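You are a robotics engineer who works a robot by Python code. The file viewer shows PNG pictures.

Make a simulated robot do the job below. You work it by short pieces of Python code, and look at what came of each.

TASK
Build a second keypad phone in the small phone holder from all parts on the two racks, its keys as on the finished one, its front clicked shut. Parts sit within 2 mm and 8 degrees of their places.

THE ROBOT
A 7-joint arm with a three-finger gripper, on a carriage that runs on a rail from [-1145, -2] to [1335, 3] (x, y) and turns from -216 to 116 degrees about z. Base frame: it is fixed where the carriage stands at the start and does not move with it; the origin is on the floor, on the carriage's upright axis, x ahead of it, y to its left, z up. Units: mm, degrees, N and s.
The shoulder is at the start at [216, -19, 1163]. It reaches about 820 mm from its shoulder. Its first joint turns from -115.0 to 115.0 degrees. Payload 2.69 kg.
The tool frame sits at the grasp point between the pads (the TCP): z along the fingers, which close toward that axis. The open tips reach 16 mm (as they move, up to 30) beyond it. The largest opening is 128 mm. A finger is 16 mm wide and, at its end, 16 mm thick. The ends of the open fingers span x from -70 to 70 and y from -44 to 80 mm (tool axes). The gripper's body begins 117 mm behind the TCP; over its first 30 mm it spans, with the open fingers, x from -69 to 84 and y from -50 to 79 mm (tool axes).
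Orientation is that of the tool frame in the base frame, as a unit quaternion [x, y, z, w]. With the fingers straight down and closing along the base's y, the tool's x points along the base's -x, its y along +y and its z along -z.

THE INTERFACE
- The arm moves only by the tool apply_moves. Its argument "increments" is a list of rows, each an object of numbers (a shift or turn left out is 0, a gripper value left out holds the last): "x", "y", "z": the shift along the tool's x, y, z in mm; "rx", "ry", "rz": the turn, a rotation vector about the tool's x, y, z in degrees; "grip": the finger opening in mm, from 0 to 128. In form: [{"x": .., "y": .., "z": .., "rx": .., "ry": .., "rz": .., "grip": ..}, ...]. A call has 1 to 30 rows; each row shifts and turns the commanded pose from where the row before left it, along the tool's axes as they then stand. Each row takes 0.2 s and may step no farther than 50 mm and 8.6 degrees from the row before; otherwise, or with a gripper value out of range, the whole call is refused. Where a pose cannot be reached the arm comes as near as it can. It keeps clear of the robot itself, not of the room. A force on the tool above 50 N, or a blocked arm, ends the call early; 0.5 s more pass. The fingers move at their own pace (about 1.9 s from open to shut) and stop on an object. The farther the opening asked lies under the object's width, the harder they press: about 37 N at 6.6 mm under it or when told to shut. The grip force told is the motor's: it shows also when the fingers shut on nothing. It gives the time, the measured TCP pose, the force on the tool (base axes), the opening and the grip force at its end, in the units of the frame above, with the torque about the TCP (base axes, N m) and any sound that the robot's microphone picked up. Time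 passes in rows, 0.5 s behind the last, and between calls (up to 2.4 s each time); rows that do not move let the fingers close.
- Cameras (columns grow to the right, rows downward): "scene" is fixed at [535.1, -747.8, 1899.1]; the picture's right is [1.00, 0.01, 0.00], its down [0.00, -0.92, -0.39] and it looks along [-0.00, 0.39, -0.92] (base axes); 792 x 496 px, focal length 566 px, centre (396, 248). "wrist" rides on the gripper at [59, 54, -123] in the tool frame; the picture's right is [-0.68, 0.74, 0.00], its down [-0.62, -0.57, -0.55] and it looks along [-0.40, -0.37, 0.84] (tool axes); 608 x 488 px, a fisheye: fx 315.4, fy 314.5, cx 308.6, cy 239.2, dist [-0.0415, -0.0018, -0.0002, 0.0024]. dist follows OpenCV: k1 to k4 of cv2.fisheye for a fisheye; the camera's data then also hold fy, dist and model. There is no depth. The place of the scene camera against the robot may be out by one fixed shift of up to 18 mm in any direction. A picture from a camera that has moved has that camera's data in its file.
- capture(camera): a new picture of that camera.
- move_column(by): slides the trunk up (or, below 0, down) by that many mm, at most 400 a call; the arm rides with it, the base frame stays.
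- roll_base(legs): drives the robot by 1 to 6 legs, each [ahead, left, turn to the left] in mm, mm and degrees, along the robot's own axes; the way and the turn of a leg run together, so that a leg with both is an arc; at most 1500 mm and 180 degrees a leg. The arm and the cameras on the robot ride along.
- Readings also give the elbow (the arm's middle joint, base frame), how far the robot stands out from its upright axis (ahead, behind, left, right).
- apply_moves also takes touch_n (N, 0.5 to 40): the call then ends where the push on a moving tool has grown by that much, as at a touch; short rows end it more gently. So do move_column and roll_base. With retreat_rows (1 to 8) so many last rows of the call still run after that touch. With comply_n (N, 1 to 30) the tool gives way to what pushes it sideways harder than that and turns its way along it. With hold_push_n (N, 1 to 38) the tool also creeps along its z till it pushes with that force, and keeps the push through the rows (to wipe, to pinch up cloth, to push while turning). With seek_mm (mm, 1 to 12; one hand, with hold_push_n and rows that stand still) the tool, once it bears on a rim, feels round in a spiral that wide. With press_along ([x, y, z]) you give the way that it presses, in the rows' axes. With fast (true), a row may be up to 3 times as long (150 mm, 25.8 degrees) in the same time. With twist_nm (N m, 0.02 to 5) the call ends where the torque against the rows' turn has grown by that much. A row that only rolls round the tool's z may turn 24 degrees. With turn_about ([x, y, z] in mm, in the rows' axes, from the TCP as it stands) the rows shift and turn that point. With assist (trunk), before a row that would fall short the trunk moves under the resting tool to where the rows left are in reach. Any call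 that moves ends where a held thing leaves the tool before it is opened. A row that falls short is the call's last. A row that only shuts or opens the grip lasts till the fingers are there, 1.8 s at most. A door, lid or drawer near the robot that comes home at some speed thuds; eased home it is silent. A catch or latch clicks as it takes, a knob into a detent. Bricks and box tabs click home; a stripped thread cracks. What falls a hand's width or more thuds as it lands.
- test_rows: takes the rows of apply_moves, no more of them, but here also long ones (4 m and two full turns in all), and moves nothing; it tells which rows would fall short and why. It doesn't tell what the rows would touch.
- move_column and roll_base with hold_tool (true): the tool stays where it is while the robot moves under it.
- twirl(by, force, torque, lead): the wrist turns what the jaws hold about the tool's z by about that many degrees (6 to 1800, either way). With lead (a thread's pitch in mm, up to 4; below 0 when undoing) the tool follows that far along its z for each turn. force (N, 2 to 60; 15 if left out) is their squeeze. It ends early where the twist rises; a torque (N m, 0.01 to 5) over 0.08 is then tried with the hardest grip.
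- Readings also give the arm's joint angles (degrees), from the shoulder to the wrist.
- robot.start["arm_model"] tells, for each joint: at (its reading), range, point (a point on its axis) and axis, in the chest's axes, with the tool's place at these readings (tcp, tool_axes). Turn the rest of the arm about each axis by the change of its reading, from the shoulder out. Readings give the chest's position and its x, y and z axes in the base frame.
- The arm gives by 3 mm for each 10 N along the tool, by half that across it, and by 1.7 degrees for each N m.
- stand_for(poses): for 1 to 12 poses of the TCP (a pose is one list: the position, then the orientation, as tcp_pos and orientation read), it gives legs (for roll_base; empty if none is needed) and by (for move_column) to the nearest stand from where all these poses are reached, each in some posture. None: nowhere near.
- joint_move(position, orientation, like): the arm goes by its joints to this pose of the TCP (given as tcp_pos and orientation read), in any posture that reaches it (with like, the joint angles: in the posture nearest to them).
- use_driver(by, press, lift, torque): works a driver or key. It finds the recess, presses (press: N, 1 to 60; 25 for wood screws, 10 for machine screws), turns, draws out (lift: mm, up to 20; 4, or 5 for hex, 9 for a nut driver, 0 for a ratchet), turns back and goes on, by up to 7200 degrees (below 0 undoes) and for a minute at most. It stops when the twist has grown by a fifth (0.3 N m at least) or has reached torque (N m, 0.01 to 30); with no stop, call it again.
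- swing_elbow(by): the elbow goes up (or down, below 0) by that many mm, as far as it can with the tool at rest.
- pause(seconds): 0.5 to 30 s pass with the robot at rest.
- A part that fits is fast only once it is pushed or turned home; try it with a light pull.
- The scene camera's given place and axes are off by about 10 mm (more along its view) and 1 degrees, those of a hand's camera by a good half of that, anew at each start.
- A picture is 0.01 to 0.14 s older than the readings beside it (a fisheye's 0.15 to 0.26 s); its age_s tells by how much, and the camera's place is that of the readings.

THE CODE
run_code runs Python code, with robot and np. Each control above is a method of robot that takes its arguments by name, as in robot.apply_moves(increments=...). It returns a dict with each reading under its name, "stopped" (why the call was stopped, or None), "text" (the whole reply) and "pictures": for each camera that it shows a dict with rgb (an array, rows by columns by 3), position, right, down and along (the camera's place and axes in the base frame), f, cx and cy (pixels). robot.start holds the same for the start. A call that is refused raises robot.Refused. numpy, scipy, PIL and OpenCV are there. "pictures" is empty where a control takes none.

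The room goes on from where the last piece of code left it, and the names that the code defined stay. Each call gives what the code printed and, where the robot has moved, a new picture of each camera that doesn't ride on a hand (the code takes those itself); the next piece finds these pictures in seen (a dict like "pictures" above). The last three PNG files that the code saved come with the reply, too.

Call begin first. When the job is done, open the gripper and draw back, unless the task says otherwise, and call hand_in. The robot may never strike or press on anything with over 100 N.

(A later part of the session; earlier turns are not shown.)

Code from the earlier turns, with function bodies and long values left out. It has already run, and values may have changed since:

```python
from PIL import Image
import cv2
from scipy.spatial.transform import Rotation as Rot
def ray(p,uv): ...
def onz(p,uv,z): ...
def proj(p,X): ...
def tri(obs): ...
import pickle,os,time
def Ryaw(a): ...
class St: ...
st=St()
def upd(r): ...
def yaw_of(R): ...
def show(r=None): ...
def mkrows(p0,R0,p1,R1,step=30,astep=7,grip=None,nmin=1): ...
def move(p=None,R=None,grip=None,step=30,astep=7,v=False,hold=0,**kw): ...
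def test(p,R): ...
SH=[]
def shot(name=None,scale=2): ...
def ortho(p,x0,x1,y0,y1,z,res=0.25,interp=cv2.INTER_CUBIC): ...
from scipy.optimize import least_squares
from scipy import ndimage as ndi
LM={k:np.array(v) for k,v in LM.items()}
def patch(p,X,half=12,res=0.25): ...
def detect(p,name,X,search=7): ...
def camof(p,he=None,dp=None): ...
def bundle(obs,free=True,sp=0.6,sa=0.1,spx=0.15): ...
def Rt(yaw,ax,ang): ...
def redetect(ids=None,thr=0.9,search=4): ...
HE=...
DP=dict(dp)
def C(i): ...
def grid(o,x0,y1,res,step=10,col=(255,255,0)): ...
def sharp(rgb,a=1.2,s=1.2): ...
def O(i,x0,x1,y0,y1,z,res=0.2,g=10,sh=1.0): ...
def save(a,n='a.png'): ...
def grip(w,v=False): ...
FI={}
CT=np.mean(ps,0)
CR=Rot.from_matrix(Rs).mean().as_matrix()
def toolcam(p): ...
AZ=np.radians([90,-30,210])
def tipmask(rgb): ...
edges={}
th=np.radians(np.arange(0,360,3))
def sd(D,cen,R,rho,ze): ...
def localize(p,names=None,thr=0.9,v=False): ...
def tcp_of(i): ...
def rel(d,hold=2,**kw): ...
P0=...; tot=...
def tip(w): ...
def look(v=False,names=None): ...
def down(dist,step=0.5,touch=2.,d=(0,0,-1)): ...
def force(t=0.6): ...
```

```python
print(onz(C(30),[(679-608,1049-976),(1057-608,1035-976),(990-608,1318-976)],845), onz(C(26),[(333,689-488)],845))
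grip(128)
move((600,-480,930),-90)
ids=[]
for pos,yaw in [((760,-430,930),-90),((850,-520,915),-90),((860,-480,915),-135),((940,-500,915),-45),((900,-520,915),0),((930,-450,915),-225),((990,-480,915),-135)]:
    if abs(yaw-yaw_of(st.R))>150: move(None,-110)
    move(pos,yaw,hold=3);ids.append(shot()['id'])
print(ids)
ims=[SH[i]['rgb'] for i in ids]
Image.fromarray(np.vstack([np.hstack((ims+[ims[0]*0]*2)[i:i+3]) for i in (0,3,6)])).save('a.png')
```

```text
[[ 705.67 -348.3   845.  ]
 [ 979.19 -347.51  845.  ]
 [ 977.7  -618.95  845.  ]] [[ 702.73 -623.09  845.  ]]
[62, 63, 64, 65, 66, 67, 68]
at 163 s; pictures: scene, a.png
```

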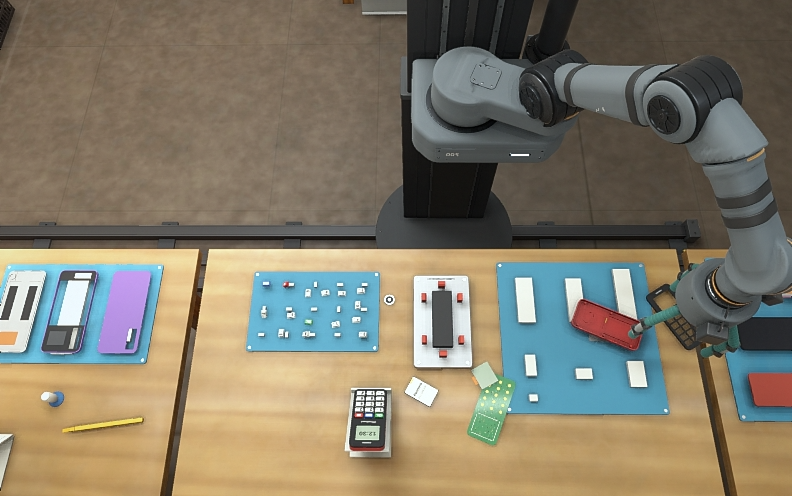

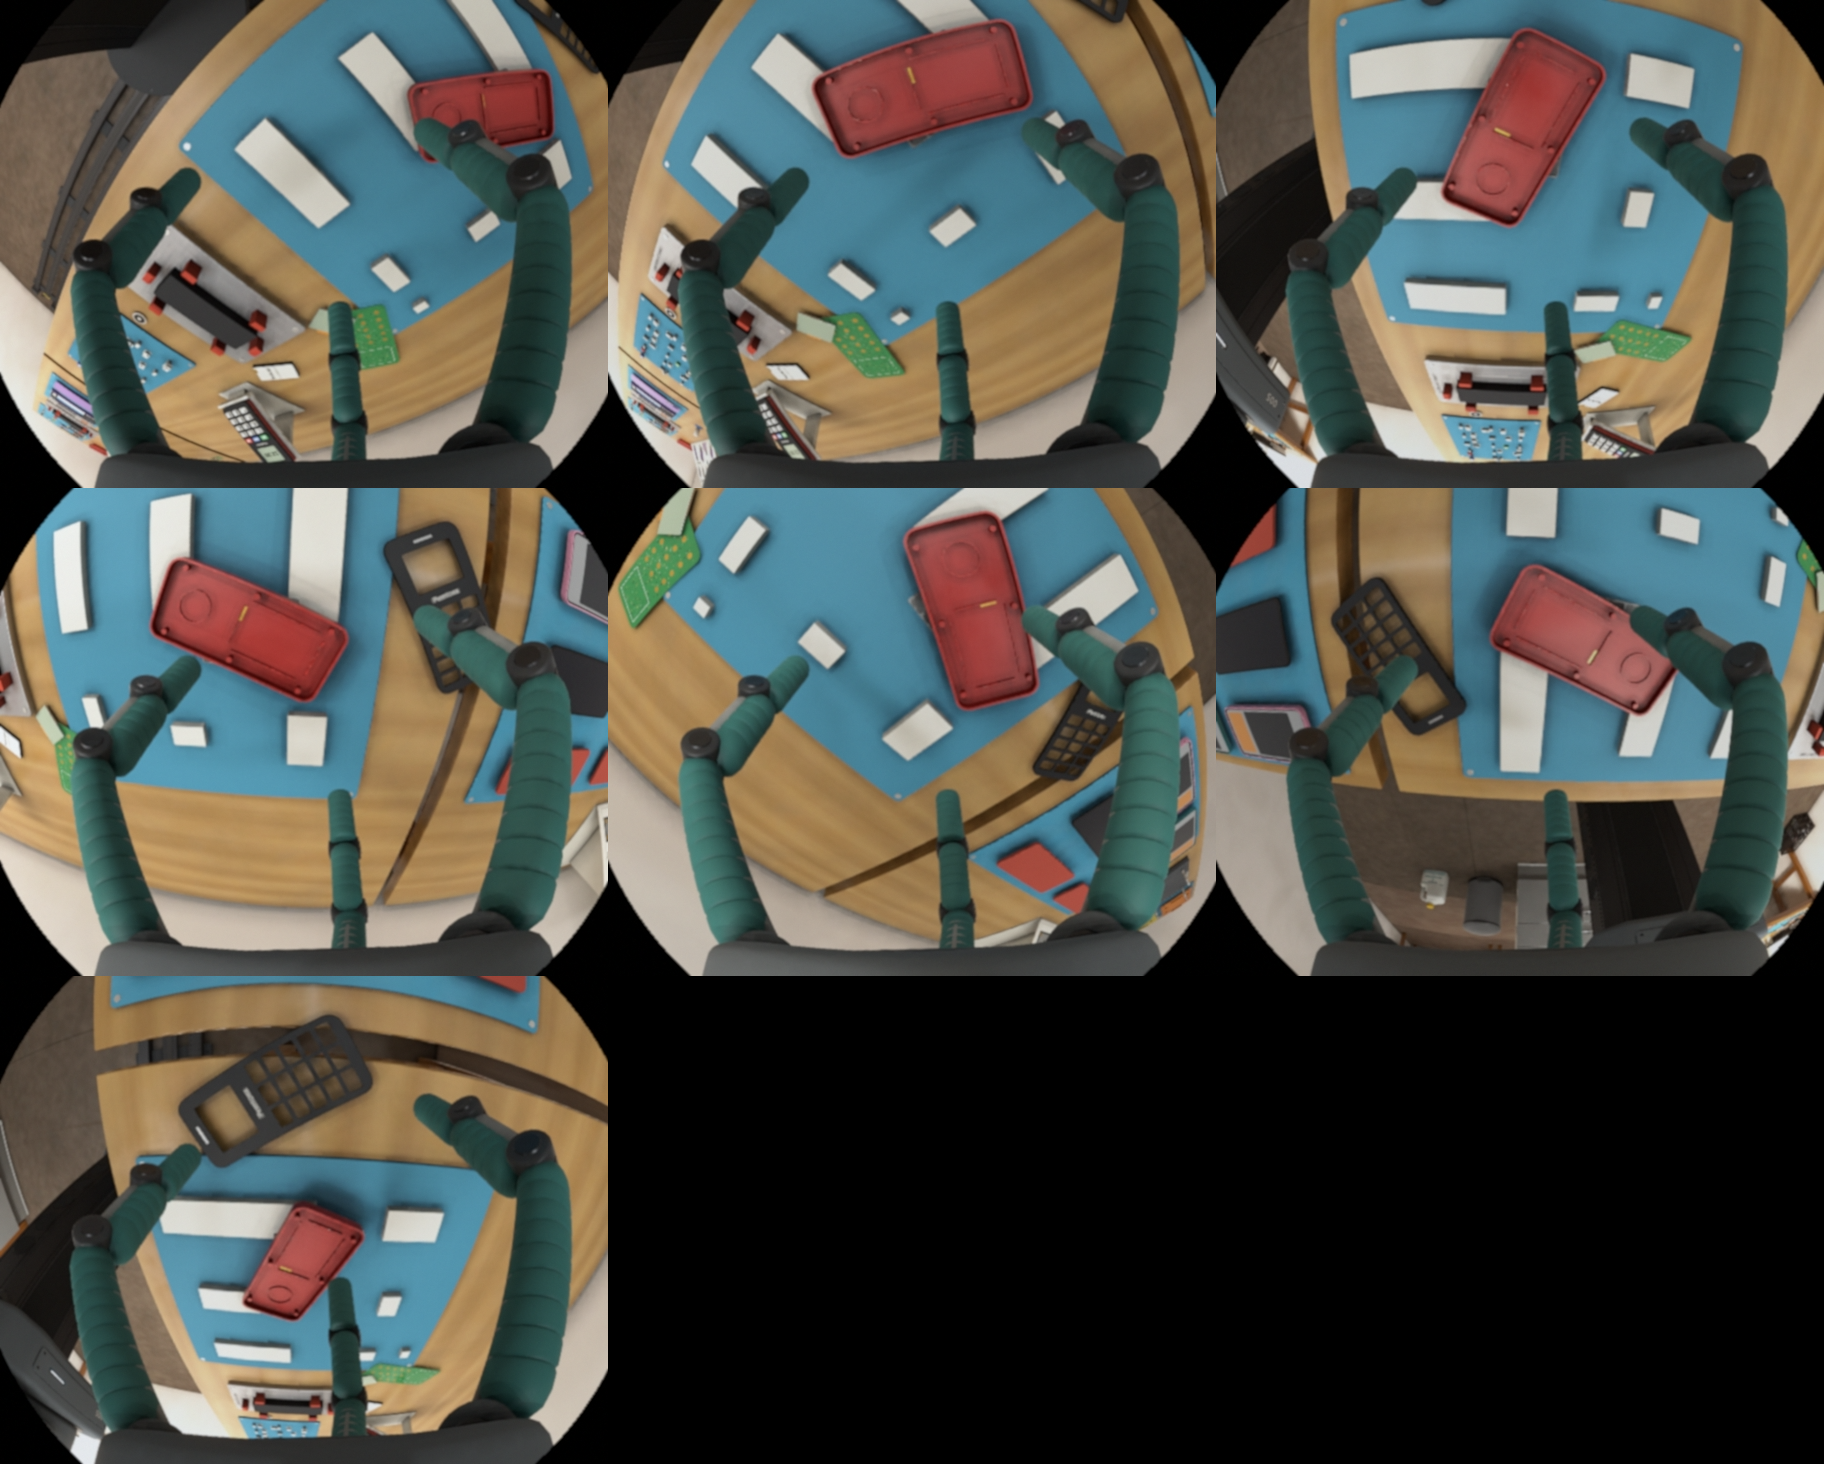

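```python
LM.update({'b1':np.array([703.,-348,845]),'b2':np.array([979.,-347.5,845]),'b3':np.array([978.5,-622,845]),'b4':np.array([702.7,-623,845])})
use=list(range(2,33))+[40,56,57]+list(range(62,69))
t0=time.time()
for it in range(2):
    obs=redetect(use,thr=0.88,search=5 if it==0 else 3.5);HE,L,dp=bundle(obs);LM.update(L)
print(time.time()-t0)
for k in LM: print(k,LM[k],sum(o[1]==k for o in obs))
DP=dict(dp)
ps=[];Rs=[]
for j in use:
    p=SH[j];c=camof(p);Rc=np.stack([c['right'],c['down'],c['along']],1)
    ps.append(p['tR'].T@(c['position']-p['tp']));Rs.append(p['tR'].T@Rc)
CT=np.mean(ps,0);CR=Rot.from_matrix(Rs).mean().as_matrix();print(CT)
for j in range(len(SH)):
    if j not in DP: localize(j)
def mont(ims,nc):
    ims=list(ims)
    while len(ims)%nc: ims.append(ims[0]*0)
    return np.vstack([np.hstack(ims[i:i+nc]) for i in range(0,len(ims),nc)])
save(mont([O(i,820,970,-530,-410,866,0.2) for i in (28,30,63,65,66,67)],2),'a.png')
```

```text
he [-3.75  4.39 -7.23 -0.01 -0.34 -0.45] +- [0.18 0.38 0.56 0.03 0.03 0.04] rms px 0.12339001890349356 188
he [-3.78  4.4  -7.24 -0.01 -0.33 -0.45] +- [0.18 0.38 0.56 0.03 0.03 0.04] rms px 0.1244881828205468 187
78.38277983665466
ring [ 485.07 -418.67  844.89] 25
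k1 [ 458.74 -367.4   845.24] 23
k2 [ 458.96 -513.33  845.1 ] 23
k3 [ 222.83 -513.86  844.73] 4
k4 [ 223.18 -367.63  845.47] 4
h1 [ 540.53 -379.02  851.76] 14
h2 [ 630.58 -378.93  851.61] 16
h3 [ 540.9  -541.11  851.67] 23
h4 [ 631.14 -541.25  851.2 ] 18
b1 [ 702.6  -347.    844.96] 15
b2 [ 978.52 -346.94  845.18] 5
b3 [ 979.1  -622.43  845.76] 5
b4 [ 703.52 -623.33  844.87] 12
[  62.32   51.76 -131.98]
at 163 s; pictures: a.png
```

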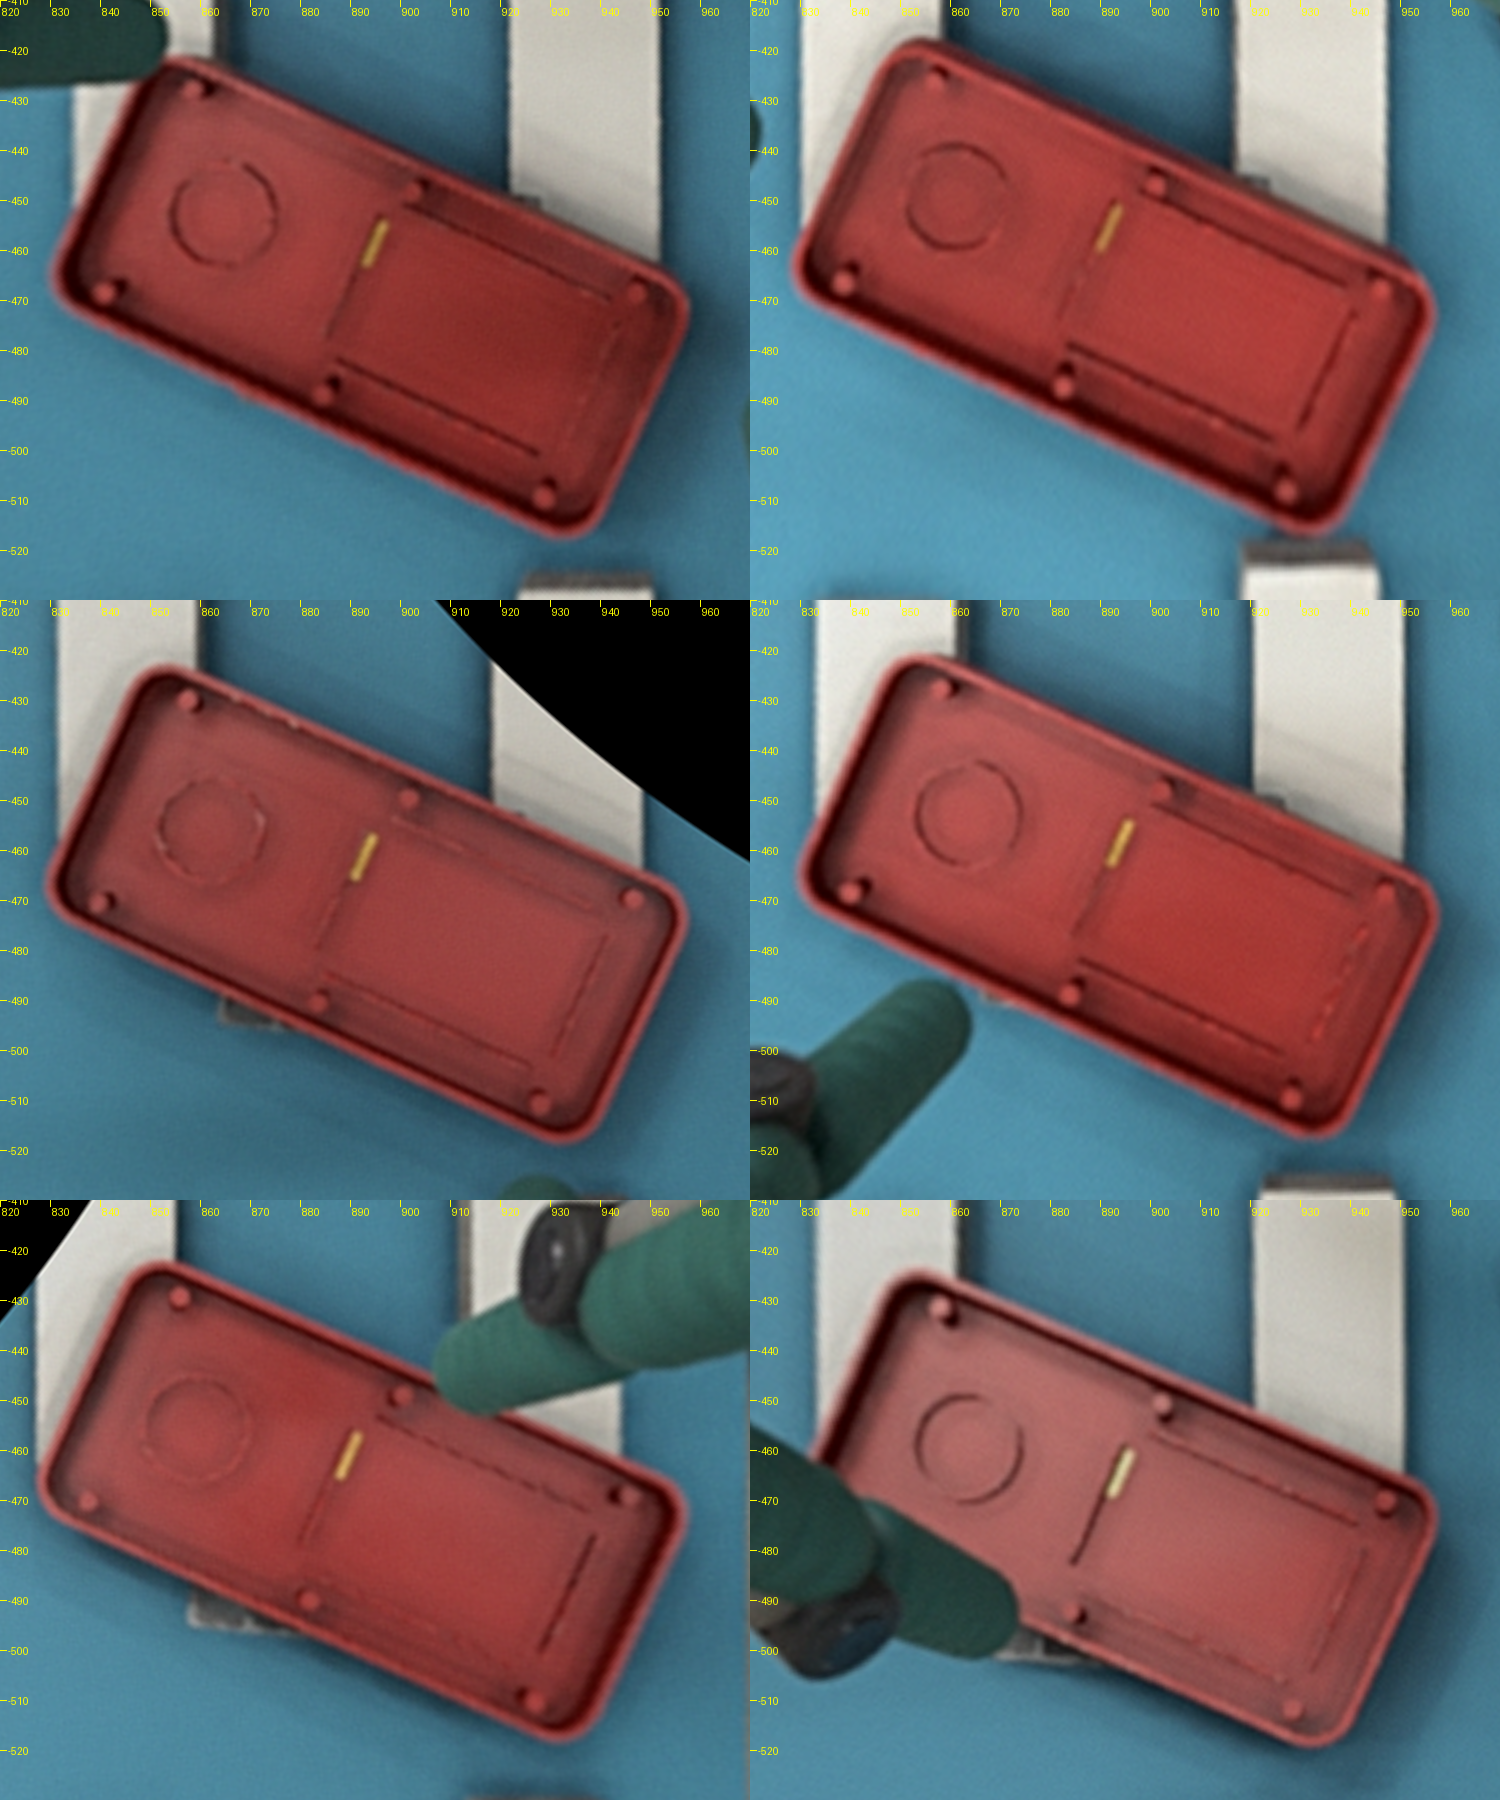

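```python
def tro(d,x0,y1,z,res):
    ob=[]
    for i,(u,v) in d.items():
        c=C(i);ob.append((c,proj(c,[x0+u*res,y1-v*res,z])[0]))
    X,e=tri(ob);return X,float(np.abs(e).max())
V=(28,30,63,65,66,67)
T={'A':[(193,90),(186,78),(189,101),(191,88),(180,97),(190,107)],
'B':[(414,192),(405,183),(409,199),(411,190),(403,196),(413,204)],
'C':[(636,293),(631,289),(633,299),(634,293),(627,300),(636,301)],
'D':[(104,293),(94,284),(99,303),(100,292),(88,301),None],
'E':[(325,395),(313,386),(319,402),(320,395),(309,401),(324,413)],
'F':[(544,497),(536,491),(540,503),(541,498),(534,501),(542,509)],
'gold':[(375,243),(358,227),(364,257),(370,243),(349,256),(370,273)],
'ring':[(223,214),(207,197),(212,231),(218,214),(198,228),(219,249)]}
SP={}
for k,l in T.items():
    SP[k],e=tro({i:u for i,u in zip(V,l) if u},820,-410,866,0.2);print(k,SP[k],e)
def rr(a,b,rad,ds=2.):
    # rounded rect, a along x, b along y: points, normals
    P=[];N=[]
    na=max(2,int(round((a0_:=a)/ds))) 
    return None
def rrect(a,b,rad,na,nb,nc=3):
    P=[];N=[]
    for sx in (1,-1):
        for t in (np.arange(nb)+.5)/nb: P.append([sx*a/2,(t-.5)*(b-2*rad)]);N.append([sx,0])
        for t in (np.arange(na)+.5)/na: P.append([(t-.5)*(a-2*rad),sx*b/2]);N.append([0,sx])
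        for sy in (1,-1):
            for t in (np.arange(nc)+.5)/max(nc,1)*np.pi/2:
                n=[sx*np.cos(t),sy*np.sin(t)];P.append([sx*(a/2-rad)+rad*n[0],sy*(b/2-rad)+rad*n[1]]);N.append(n)
    P=np.array(P);N=np.array(N,float)
    return np.c_[P,np.zeros(len(P))],np.c_[N,np.zeros(len(P))]
def Rp(yaw,rx=0,ry=0): return Rot.from_euler('z',yaw,degrees=True).as_matrix()@Rot.from_rotvec([rx,ry,0],degrees=True).as_matrix()
def fingermask(i):
    c=toolcam(i);w=SH[i]['w'];m=np.zeros((488,608),np.uint8);r=w/2+8;zt=tip(w)
    for a in AZ:
        e=np.array([np.cos(a),np.sin(a),0]);Z=np.array([0,0,1.])
        segs=[(e*r+Z*(zt-5),e*r+Z*(zt-35),8.8),(e*(r+9)+Z*(zt-33),e*(r+9)+Z*(zt-36),12.5),(e*(r+3)+Z*(zt-35),e*(r+3)+Z*(zt-68),12),(e*(r+14)+Z*(zt-35),e*(r+14)+Z*(zt-72),12),(e*(r+12)+Z*(zt-72),e*42+Z*(-112),15)]
        for A,B,rad in segs:
            for t in np.linspace(0,1,14):
                X=A+(B-A)*t;u=proj(c,X)[0];cv2.circle(m,(int(round(u[0])),int(round(u[1]))),int(315*np.arcsin(min(.9,rad/np.linalg.norm(X-CT)))*1.03+2),1,-1)
    m[450:]=1
    m[SH[i]['rgb'].astype(int).sum(2)<12]=1
    return m
FM={}
def fm(i):
    if i not in FM: FM[i]=fingermask(i)
    return FM[i]
def efit(views,model,x0,free,chan,srch=(2.5,1.5,1.),minc=8,vis=None,v=True,prior=None,cams=None):
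    # model(x)->(P,N[,sel]); chan(rgb)->scalar image, higher inside the object
    x=dict(x0);cams=cams or {i:C(i) for i in views};G={i:chan(SH[i]['rgb'].astype(np.float32)) for i in views}
    for s in srch:
        ob=[]
        P,N=model(x)
        for i in views:
            c=cams[i];t=np.arange(-s-1,s+1.01,0.1)
            Q=P[:,None]+N[:,None]*t[None,:,None];uv=proj(c,Q.reshape(-1,3)).reshape(len(P),len(t),2)
            val=ndi.map_coordinates(G[i],[uv[...,1],uv[...,0]],order=3,mode='nearest',prefilter=True)
            msk=ndi.map_coordinates(fm(i),[uv[...,1],uv[...,0]],order=0,cval=1).max(1)
            g=-ndi.gaussian_filter1d(val,2.5,axis=1,order=1)/0.1
            g2=g[:,10:-10];k=g2.argmax(1)+10;gm=g2.max(1)
            ok=(msk==0)&(gm>minc)&(k>10)&(k<len(t)-11)
            if vis is not None:
                dd=c['position']-P;dd/=np.linalg.norm(dd,axis=1,keepdims=True);ok&=vis((dd*N).sum(1))
            idx=np.where(ok)[0]
            if len(idx)==0: continue
            kk=k[idx];ga,gb,gc=g[idx,kk-1],g[idx,kk],g[idx,kk+1];off=0.5*(ga-gc)/(ga-2*gb+gc-1e-9)
            E=P[idx]+N[idx]*(t[kk]+off*0.1)[:,None]
            D=E-c['position'];D/=np.linalg.norm(D,axis=1,keepdims=True)
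            ob.append((i,idx,c['position'],D))
        def f(y):
            xx=dict(x);xx.update(zip(free,y));P,N=model(xx);r=[]
            up=Rp(xx.get('yaw',0),xx.get('rx',0),xx.get('ry',0))[:,2]
            for i,idx,o,D in ob:
                Tn=np.cross(up,N[idx]);n=np.cross(Tn,D);n/=np.linalg.norm(n,axis=1,keepdims=True)
                r.append(((P[idx]-o)*n).sum(1))
            if prior: r.append(np.array([(xx[k]-m)/sg*0.15 for k,(m,sg) in prior.items()]))
            return np.concatenate(r)
        s_=least_squares(f,[x[k] for k in free],loss='cauchy',f_scale=0.2);x.update(zip(free,s_.x))
    x['_n']=len(s_.fun);x['_mad']=float(np.median(np.abs(s_.fun)))
    if v: print({k:round(float(a),2) for k,a in x.items()})
    return x
def m_rr(na=10,nb=24,nc=3):
    def m(x):
        P,N=rrect(x['a'],x['b'],x['r'],na,nb,nc);R=Rp(x['yaw'],x.get('rx',0),x.get('ry',0))
        return P@R.T+[x['x'],x['y'],x['z']],N@R.T
    return m
def overlay(i,P,x0,x1,y0,y1,z,res=0.15,col=(0,255,255)):
    o=O(i,x0,x1,y0,y1,z,res).copy();c=C(i)
    P=np.atleast_2d(P);t=(z-c['position'][2])/(P[:,2]-c['position'][2]);Q=c['position']+(P-c['position'])*t[:,None]
    for q in Q: cv2.circle(o,(int((q[0]-x0)/res),int((y1-q[1])/res)),1,col,-1)
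    return o
redch=lambda f:f[...,0]-0.5*f[...,1]-0.5*f[...,2]
sh=efit(V,m_rr(),dict(x=893.5,y=-470,z=868,yaw=65.5,rx=0,ry=0,a=55,b=123,r=8),['x','y','z','yaw','rx','ry','a','b','r'],redch,vis=lambda d:d<0.03)
P,N=m_rr()(sh)
m=SH[65]['rgb'].copy();m[fm(65)>0]//=2;m2=SH[FI[25]]['rgb'].copy();m2[fm(FI[25])>0]//=2
save(np.hstack([m,m2]),'b.png')
save(mont([overlay(i,P,820,970,-530,-410,866,0.2) for i in (28,30,63,67)],2),'a.png')
```

```text
A [ 856.01 -428.3   860.25] 1.6
B [ 901.66 -448.98  861.69] 0.9
C [ 947.18 -469.62  863.07] 0.6
D [ 837.34 -470.35  860.16] 1.2
E [ 882.87 -491.22  860.32] 0.7
F [ 928.27 -511.32  862.44] 0.6
gold [ 891.99 -460.96  856.2 ] 1.1
ring [ 859.83 -455.17  855.35] 1.5
{'x': 892.28, 'y': -470.3, 'z': 863.52, 'yaw': 65.64, 'rx': -1.28, 'ry': -2.29, 'a': 57.92, 'b': 124.03, 'r': 9.36, '_n': 358.0, '_mad': 0.16}
at 163 s; pictures: b.png, a.png
```

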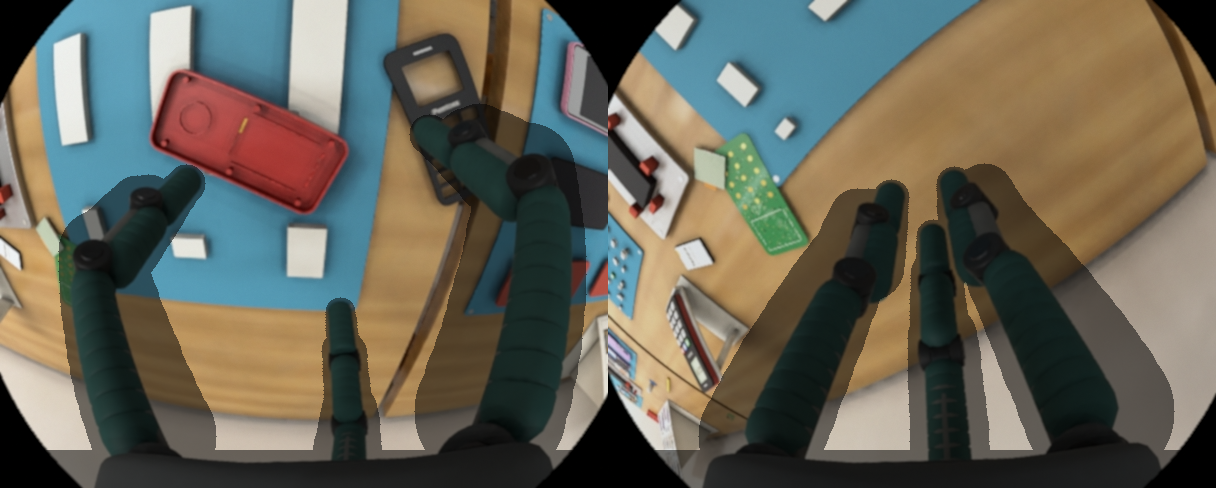

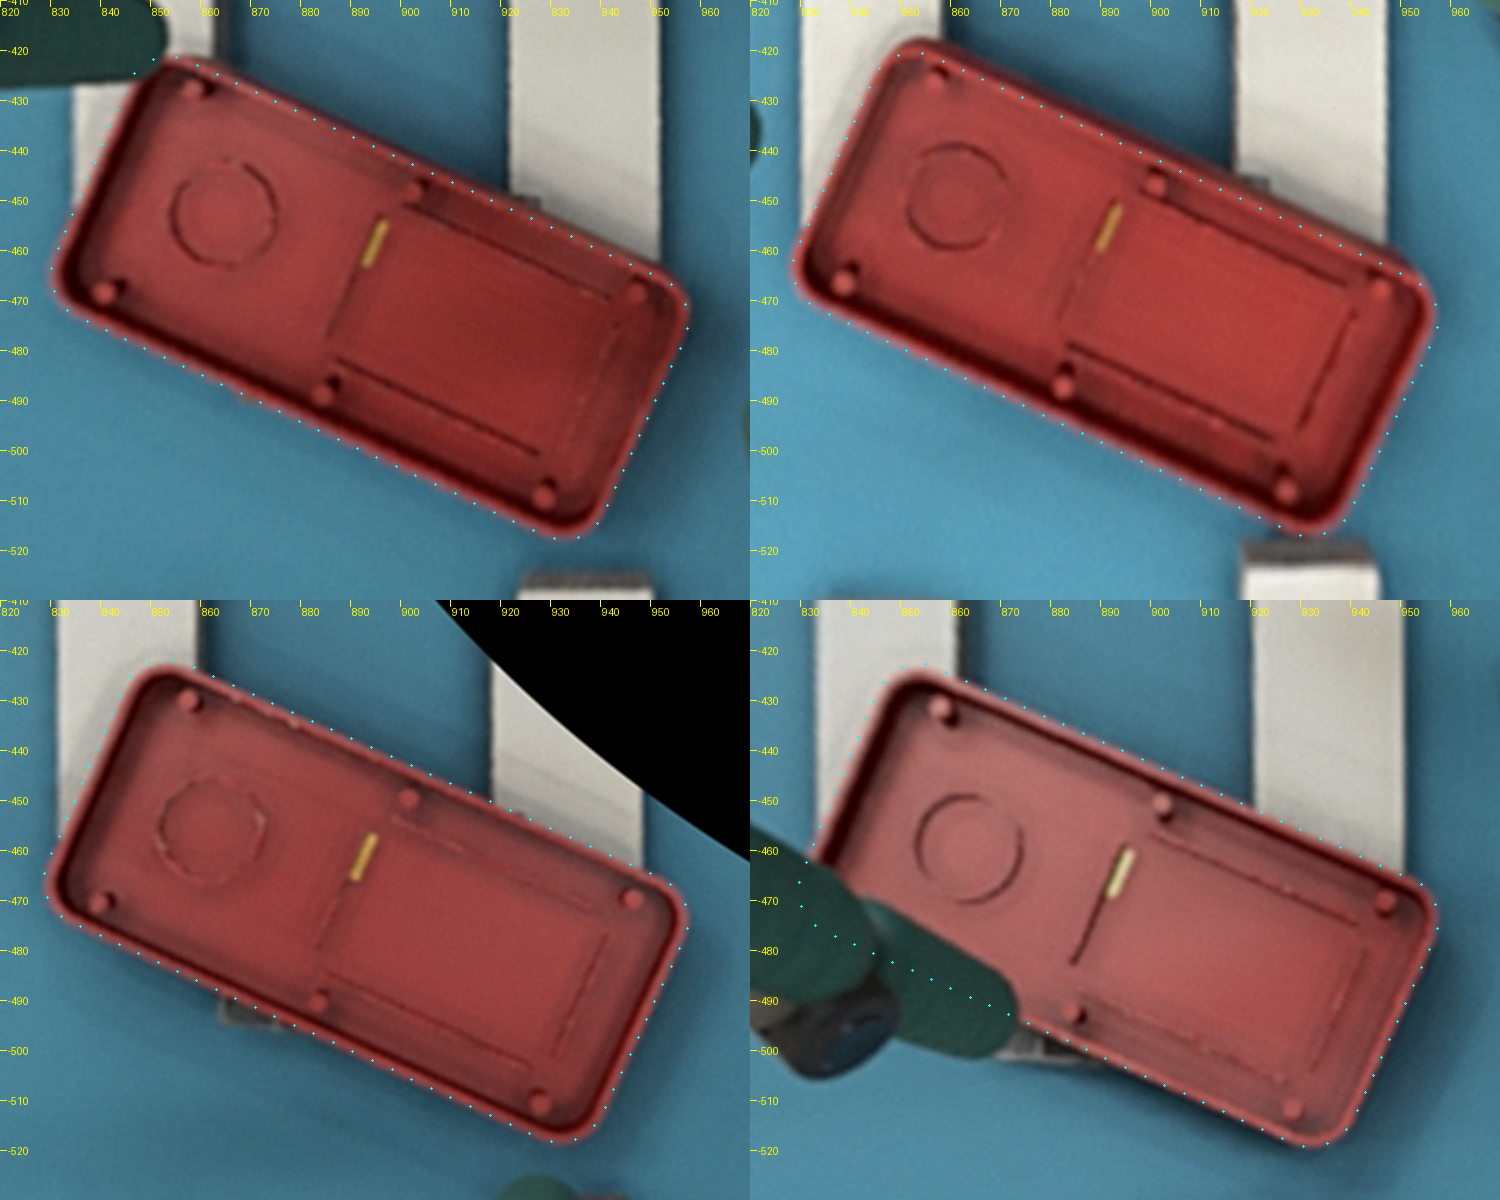

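```python
gray=lambda f:f@np.array([.299,.587,.114],np.float32)
dark=lambda f:-gray(f)
HV=[3,5,7,8,15,23,24,40]
pad=efit(HV,m_rr(6,20,0),dict(x=585.8,y=-460.5,z=862,yaw=0,a=37,b=108,r=1),['x','y','z','yaw','a','b'],dark,vis=lambda d:d<-0.02)
for nm,(x,y) in {'Ltop':(552,-419),'Lbot':(552,-502),'Rtop':(620,-419),'end':(586,-393),'far':(586,-528)}.items():
    pass
save(mont([O(i,535,640,-440,-380,868,0.125,g=5) for i in (23,24,40,5,8,3)],2),'a.png')
for i in (23,24,40,5,8,3): print(i,C(i)['position'])
```

```text
{'x': 586.01, 'y': -460.28, 'z': 863.41, 'yaw': 0.05, 'a': 37.71, 'b': 107.75, 'r': 1.0, '_n': 284.0, '_mad': 0.1}
23 [ 578.63 -402.13 1047.53]
24 [ 664.74 -453.21 1047.74]
40 [ 638.85 -408.81 1047.05]
5 [ 536.86 -508.47 1092.66]
8 [ 513.97 -368.72 1080.37]
3 [ 598.79 -442.58 1092.49]
at 163 s; pictures: a.png
```

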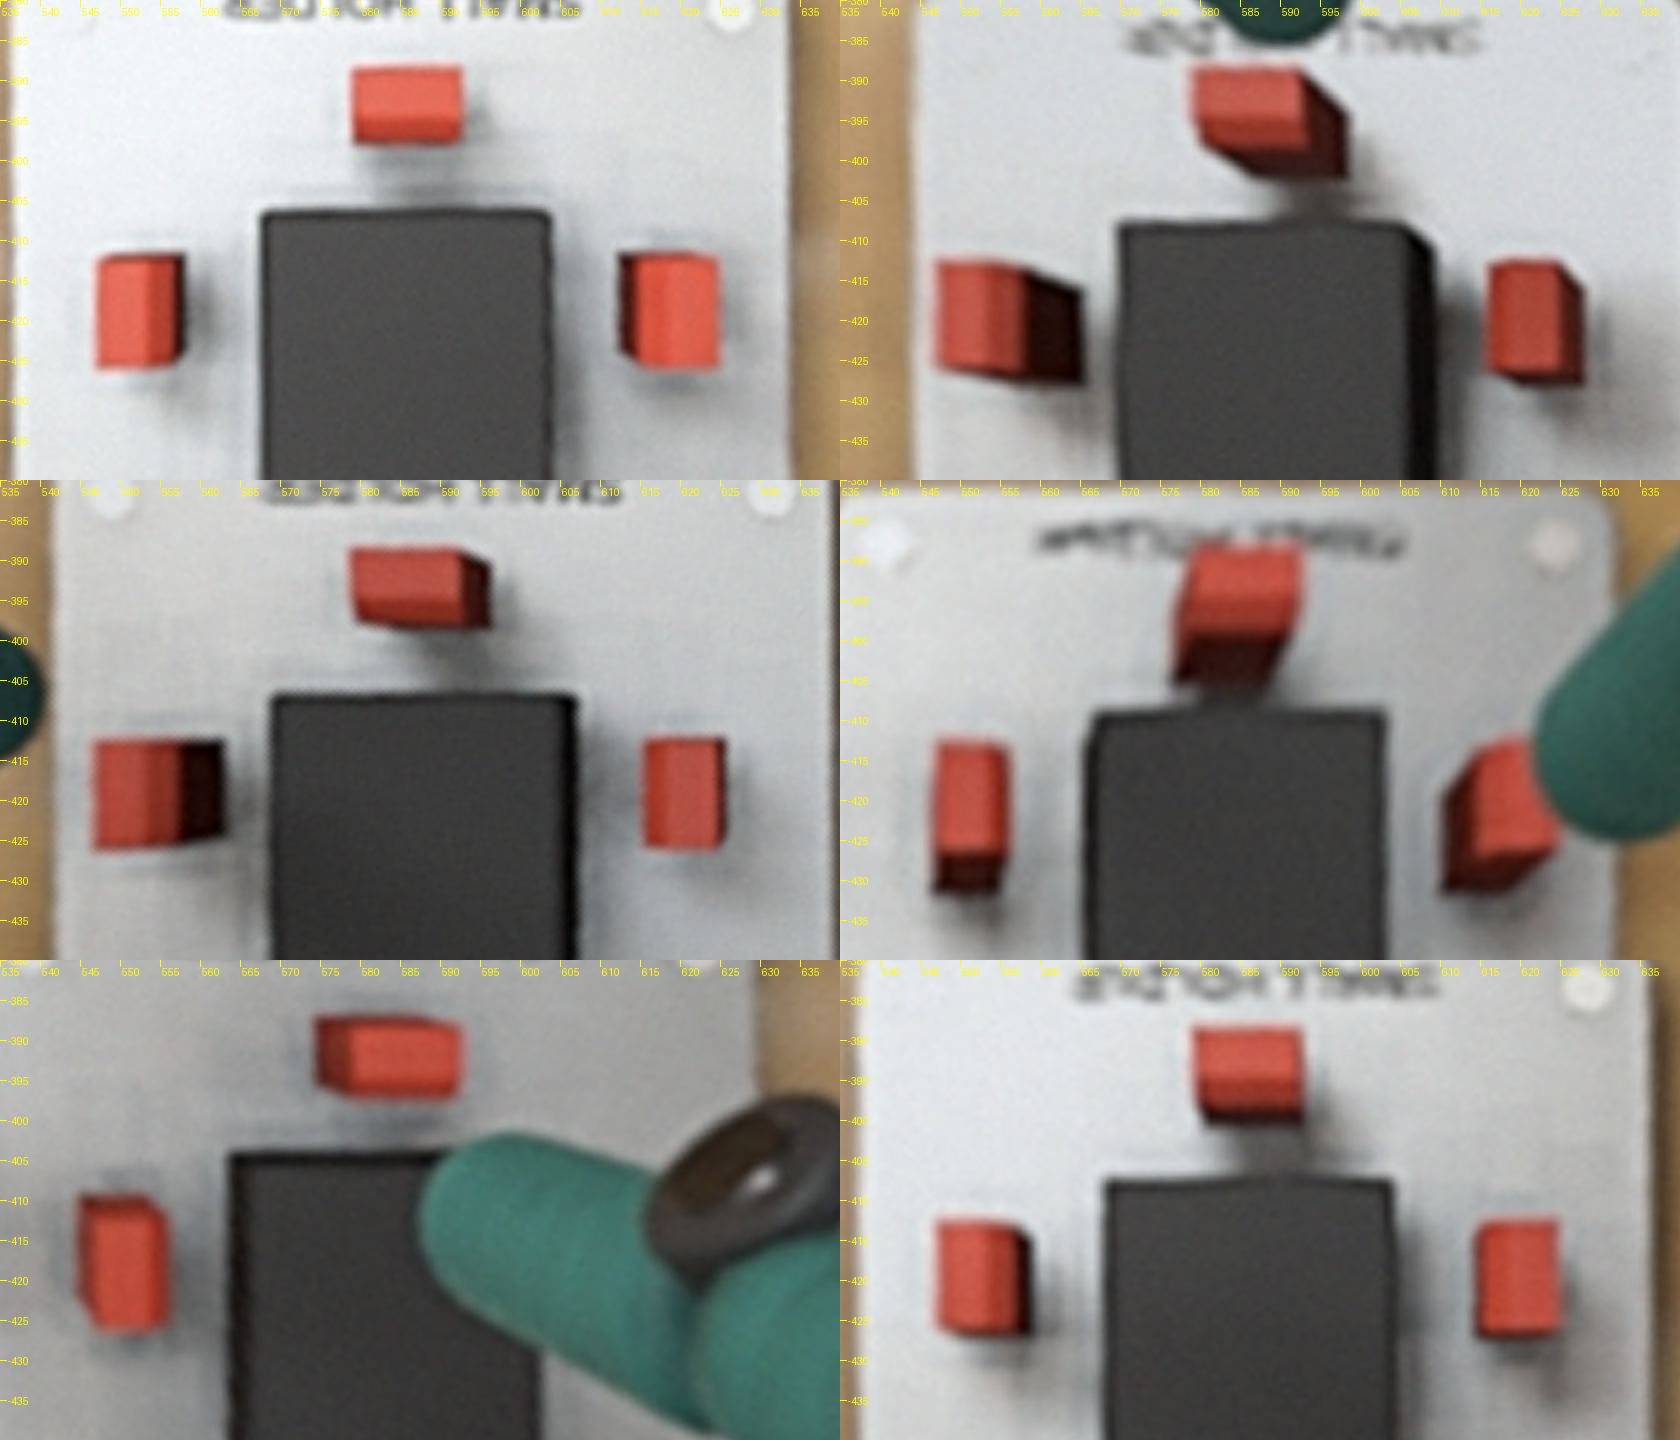

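```python
HC=np.array([586.0,-460.25]);HY=180.1
def step(d=(0,0,0),rv=(0,0,0),hold=2,n=None,grip=None,**kw):
    R1=Rot.from_rotvec(rv,degrees=True).as_matrix()@st.R
    rows=mkrows(np.zeros(3),st.R,np.array(d,float),R1,30,7,grip,n or 1)
    return upd(robot.apply_moves(increments=rows+[{}]*hold,**kw))
def servo(P,R,tol=0.25,atol=0.25,ztol=0.4,n=8,v=False,names=None):
    if np.isscalar(R): R=Ryaw(R)
    P=np.array(P,float)
    for k in range(n):
        i=look(names=names);e=P-st.vp;rv=Rot.from_matrix(R@st.vR.T).as_rotvec(degrees=True)
        if v: print('  servo',i,e,rv)
        if np.hypot(e[0],e[1])<tol and abs(e[2])<ztol and abs(rv[2])<atol and np.hypot(rv[0],rv[1])<0.5: break
        if k==n-1: break
        if np.hypot(rv[0],rv[1])<0.3: rv[:2]=0
        if abs(rv[2])<atol*0.6: rv[2]=0
        step(e*0.9,rv*0.9)
    print('servo',k,'e',e,'rv',rv)
    return i
Rs_=Rp(65.65,-1.3,-0.3)
Rg=Rs_@Ryaw(90)   # tool y = -shell x
print(yaw_of(Rg),Rg[:,1])
cen=np.array([892.3,-470.2,865])
Pg=cen-12.3*Rg[:,1]+Rs_[:,2]*(-5+27.6)
print(Pg)
move((930,-480,930),-170);grip(96)
move(Pg+[0,0,20],Rg,hold=2,v=True)
i=servo(Pg+[0,0,8],Rg,tol=0.6,ztol=0.8,atol=0.5,v=True)
step((0,0,-8),n=4,touch_n=4);show()
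i=look(v=True);print(st.vp-Pg)
Image.fromarray(SH[i]['rgb']).resize((1216,976),Image.BICUBIC).save('a.png')
```

```text
155.65 [-0.41 -0.91 -0.01]
[ 896.85 -458.89  887.66]
t 167.0 p [ 895.5 -459.9  907.3] yaw 155.6 z [0.027, -0.01, -1.0] w 95.6 ff 0.1 F [0.8, -0.1, 0.6] q [-79.5, 63.6, 32.8, 99.0, -12.9, 55.1, 114.1] stop None
   > mean force: [-0.09, -0.08, -0.06]
   > joints allow a turn about the tool's z of: [60.0, -300.0]
  servo 69 [  1.41  -0.27 -11.34] [ 0.33  0.24 -0.07]
  servo 70 [ 0.39 -0.27 -2.56] [-0.18  0.15 -0.01]
  servo 71 [-0.6   1.44  0.18] [-0.13  0.21 -0.15]
  servo 72 [-1.17 -0.76  0.77] [-0.14  0.14 -0.16]
  servo 73 [-0.01 -0.68 -0.24] [-0.17  0.2  -0.12]
  servo 74 [ 0.81 -0.23 -0.45] [-0.17  0.18 -0.08]
  servo 75 [ 0.05 -1.39  0.54] [-0.22  0.21 -0.06]
  servo 76 [ 0.34  0.79 -0.53] [ 0.29 -0.34  0.02]
servo 7 e [ 0.34  0.79 -0.53] rv [ 0.29 -0.34  0.02]
t 173.3 p [ 898.1 -461.2  887.4] yaw 155.6 z [0.016, -0.01, -1.0] w 95.6 ff 0.1 F [0.2, 0.7, -0.2] q [-80.0, 63.6, 35.7, 99.2, -12.5, 51.7, 115.9] stop None
   > mean force: [-0.03, -0.04, -0.17]
   > joints allow a turn about the tool's z of: [60.0, -310.0]
loc 77 [] [ 0.47 -0.59 -0.03 -0.   -0.03  0.  ] res None
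[ 0.37 -1.42 -0.17]
at 173 s; pictures: scene, a.png
```

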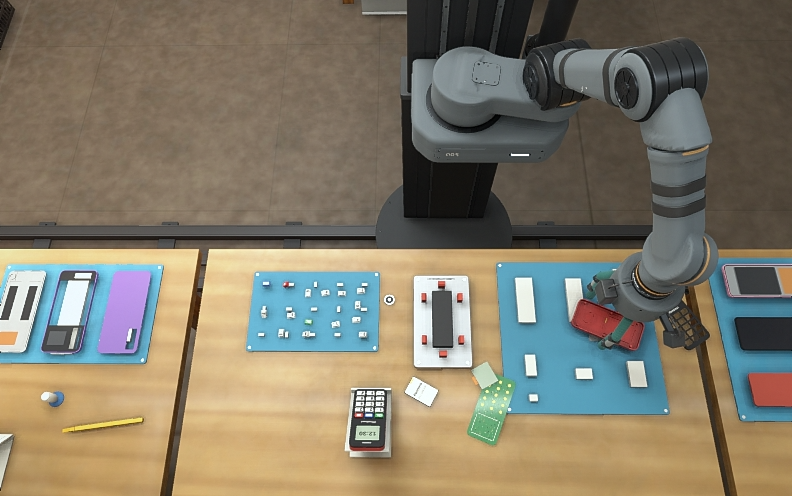

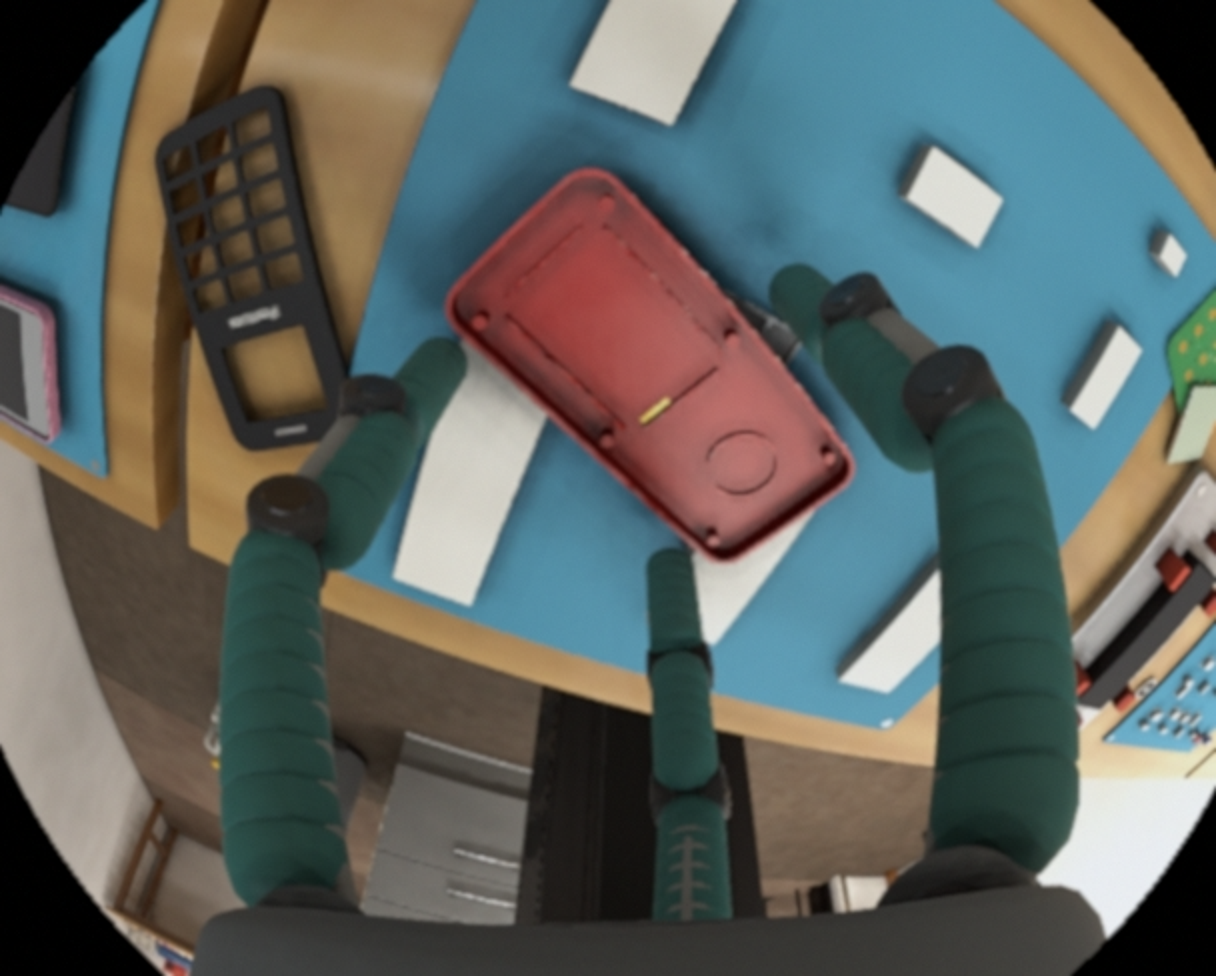

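```python
save(mont([O(i,690,1000,-640,-335,852,0.35,g=20) for i in (30,27,63,65)],2),'a.png')
```

```text
at 173 s; pictures: a.png
```

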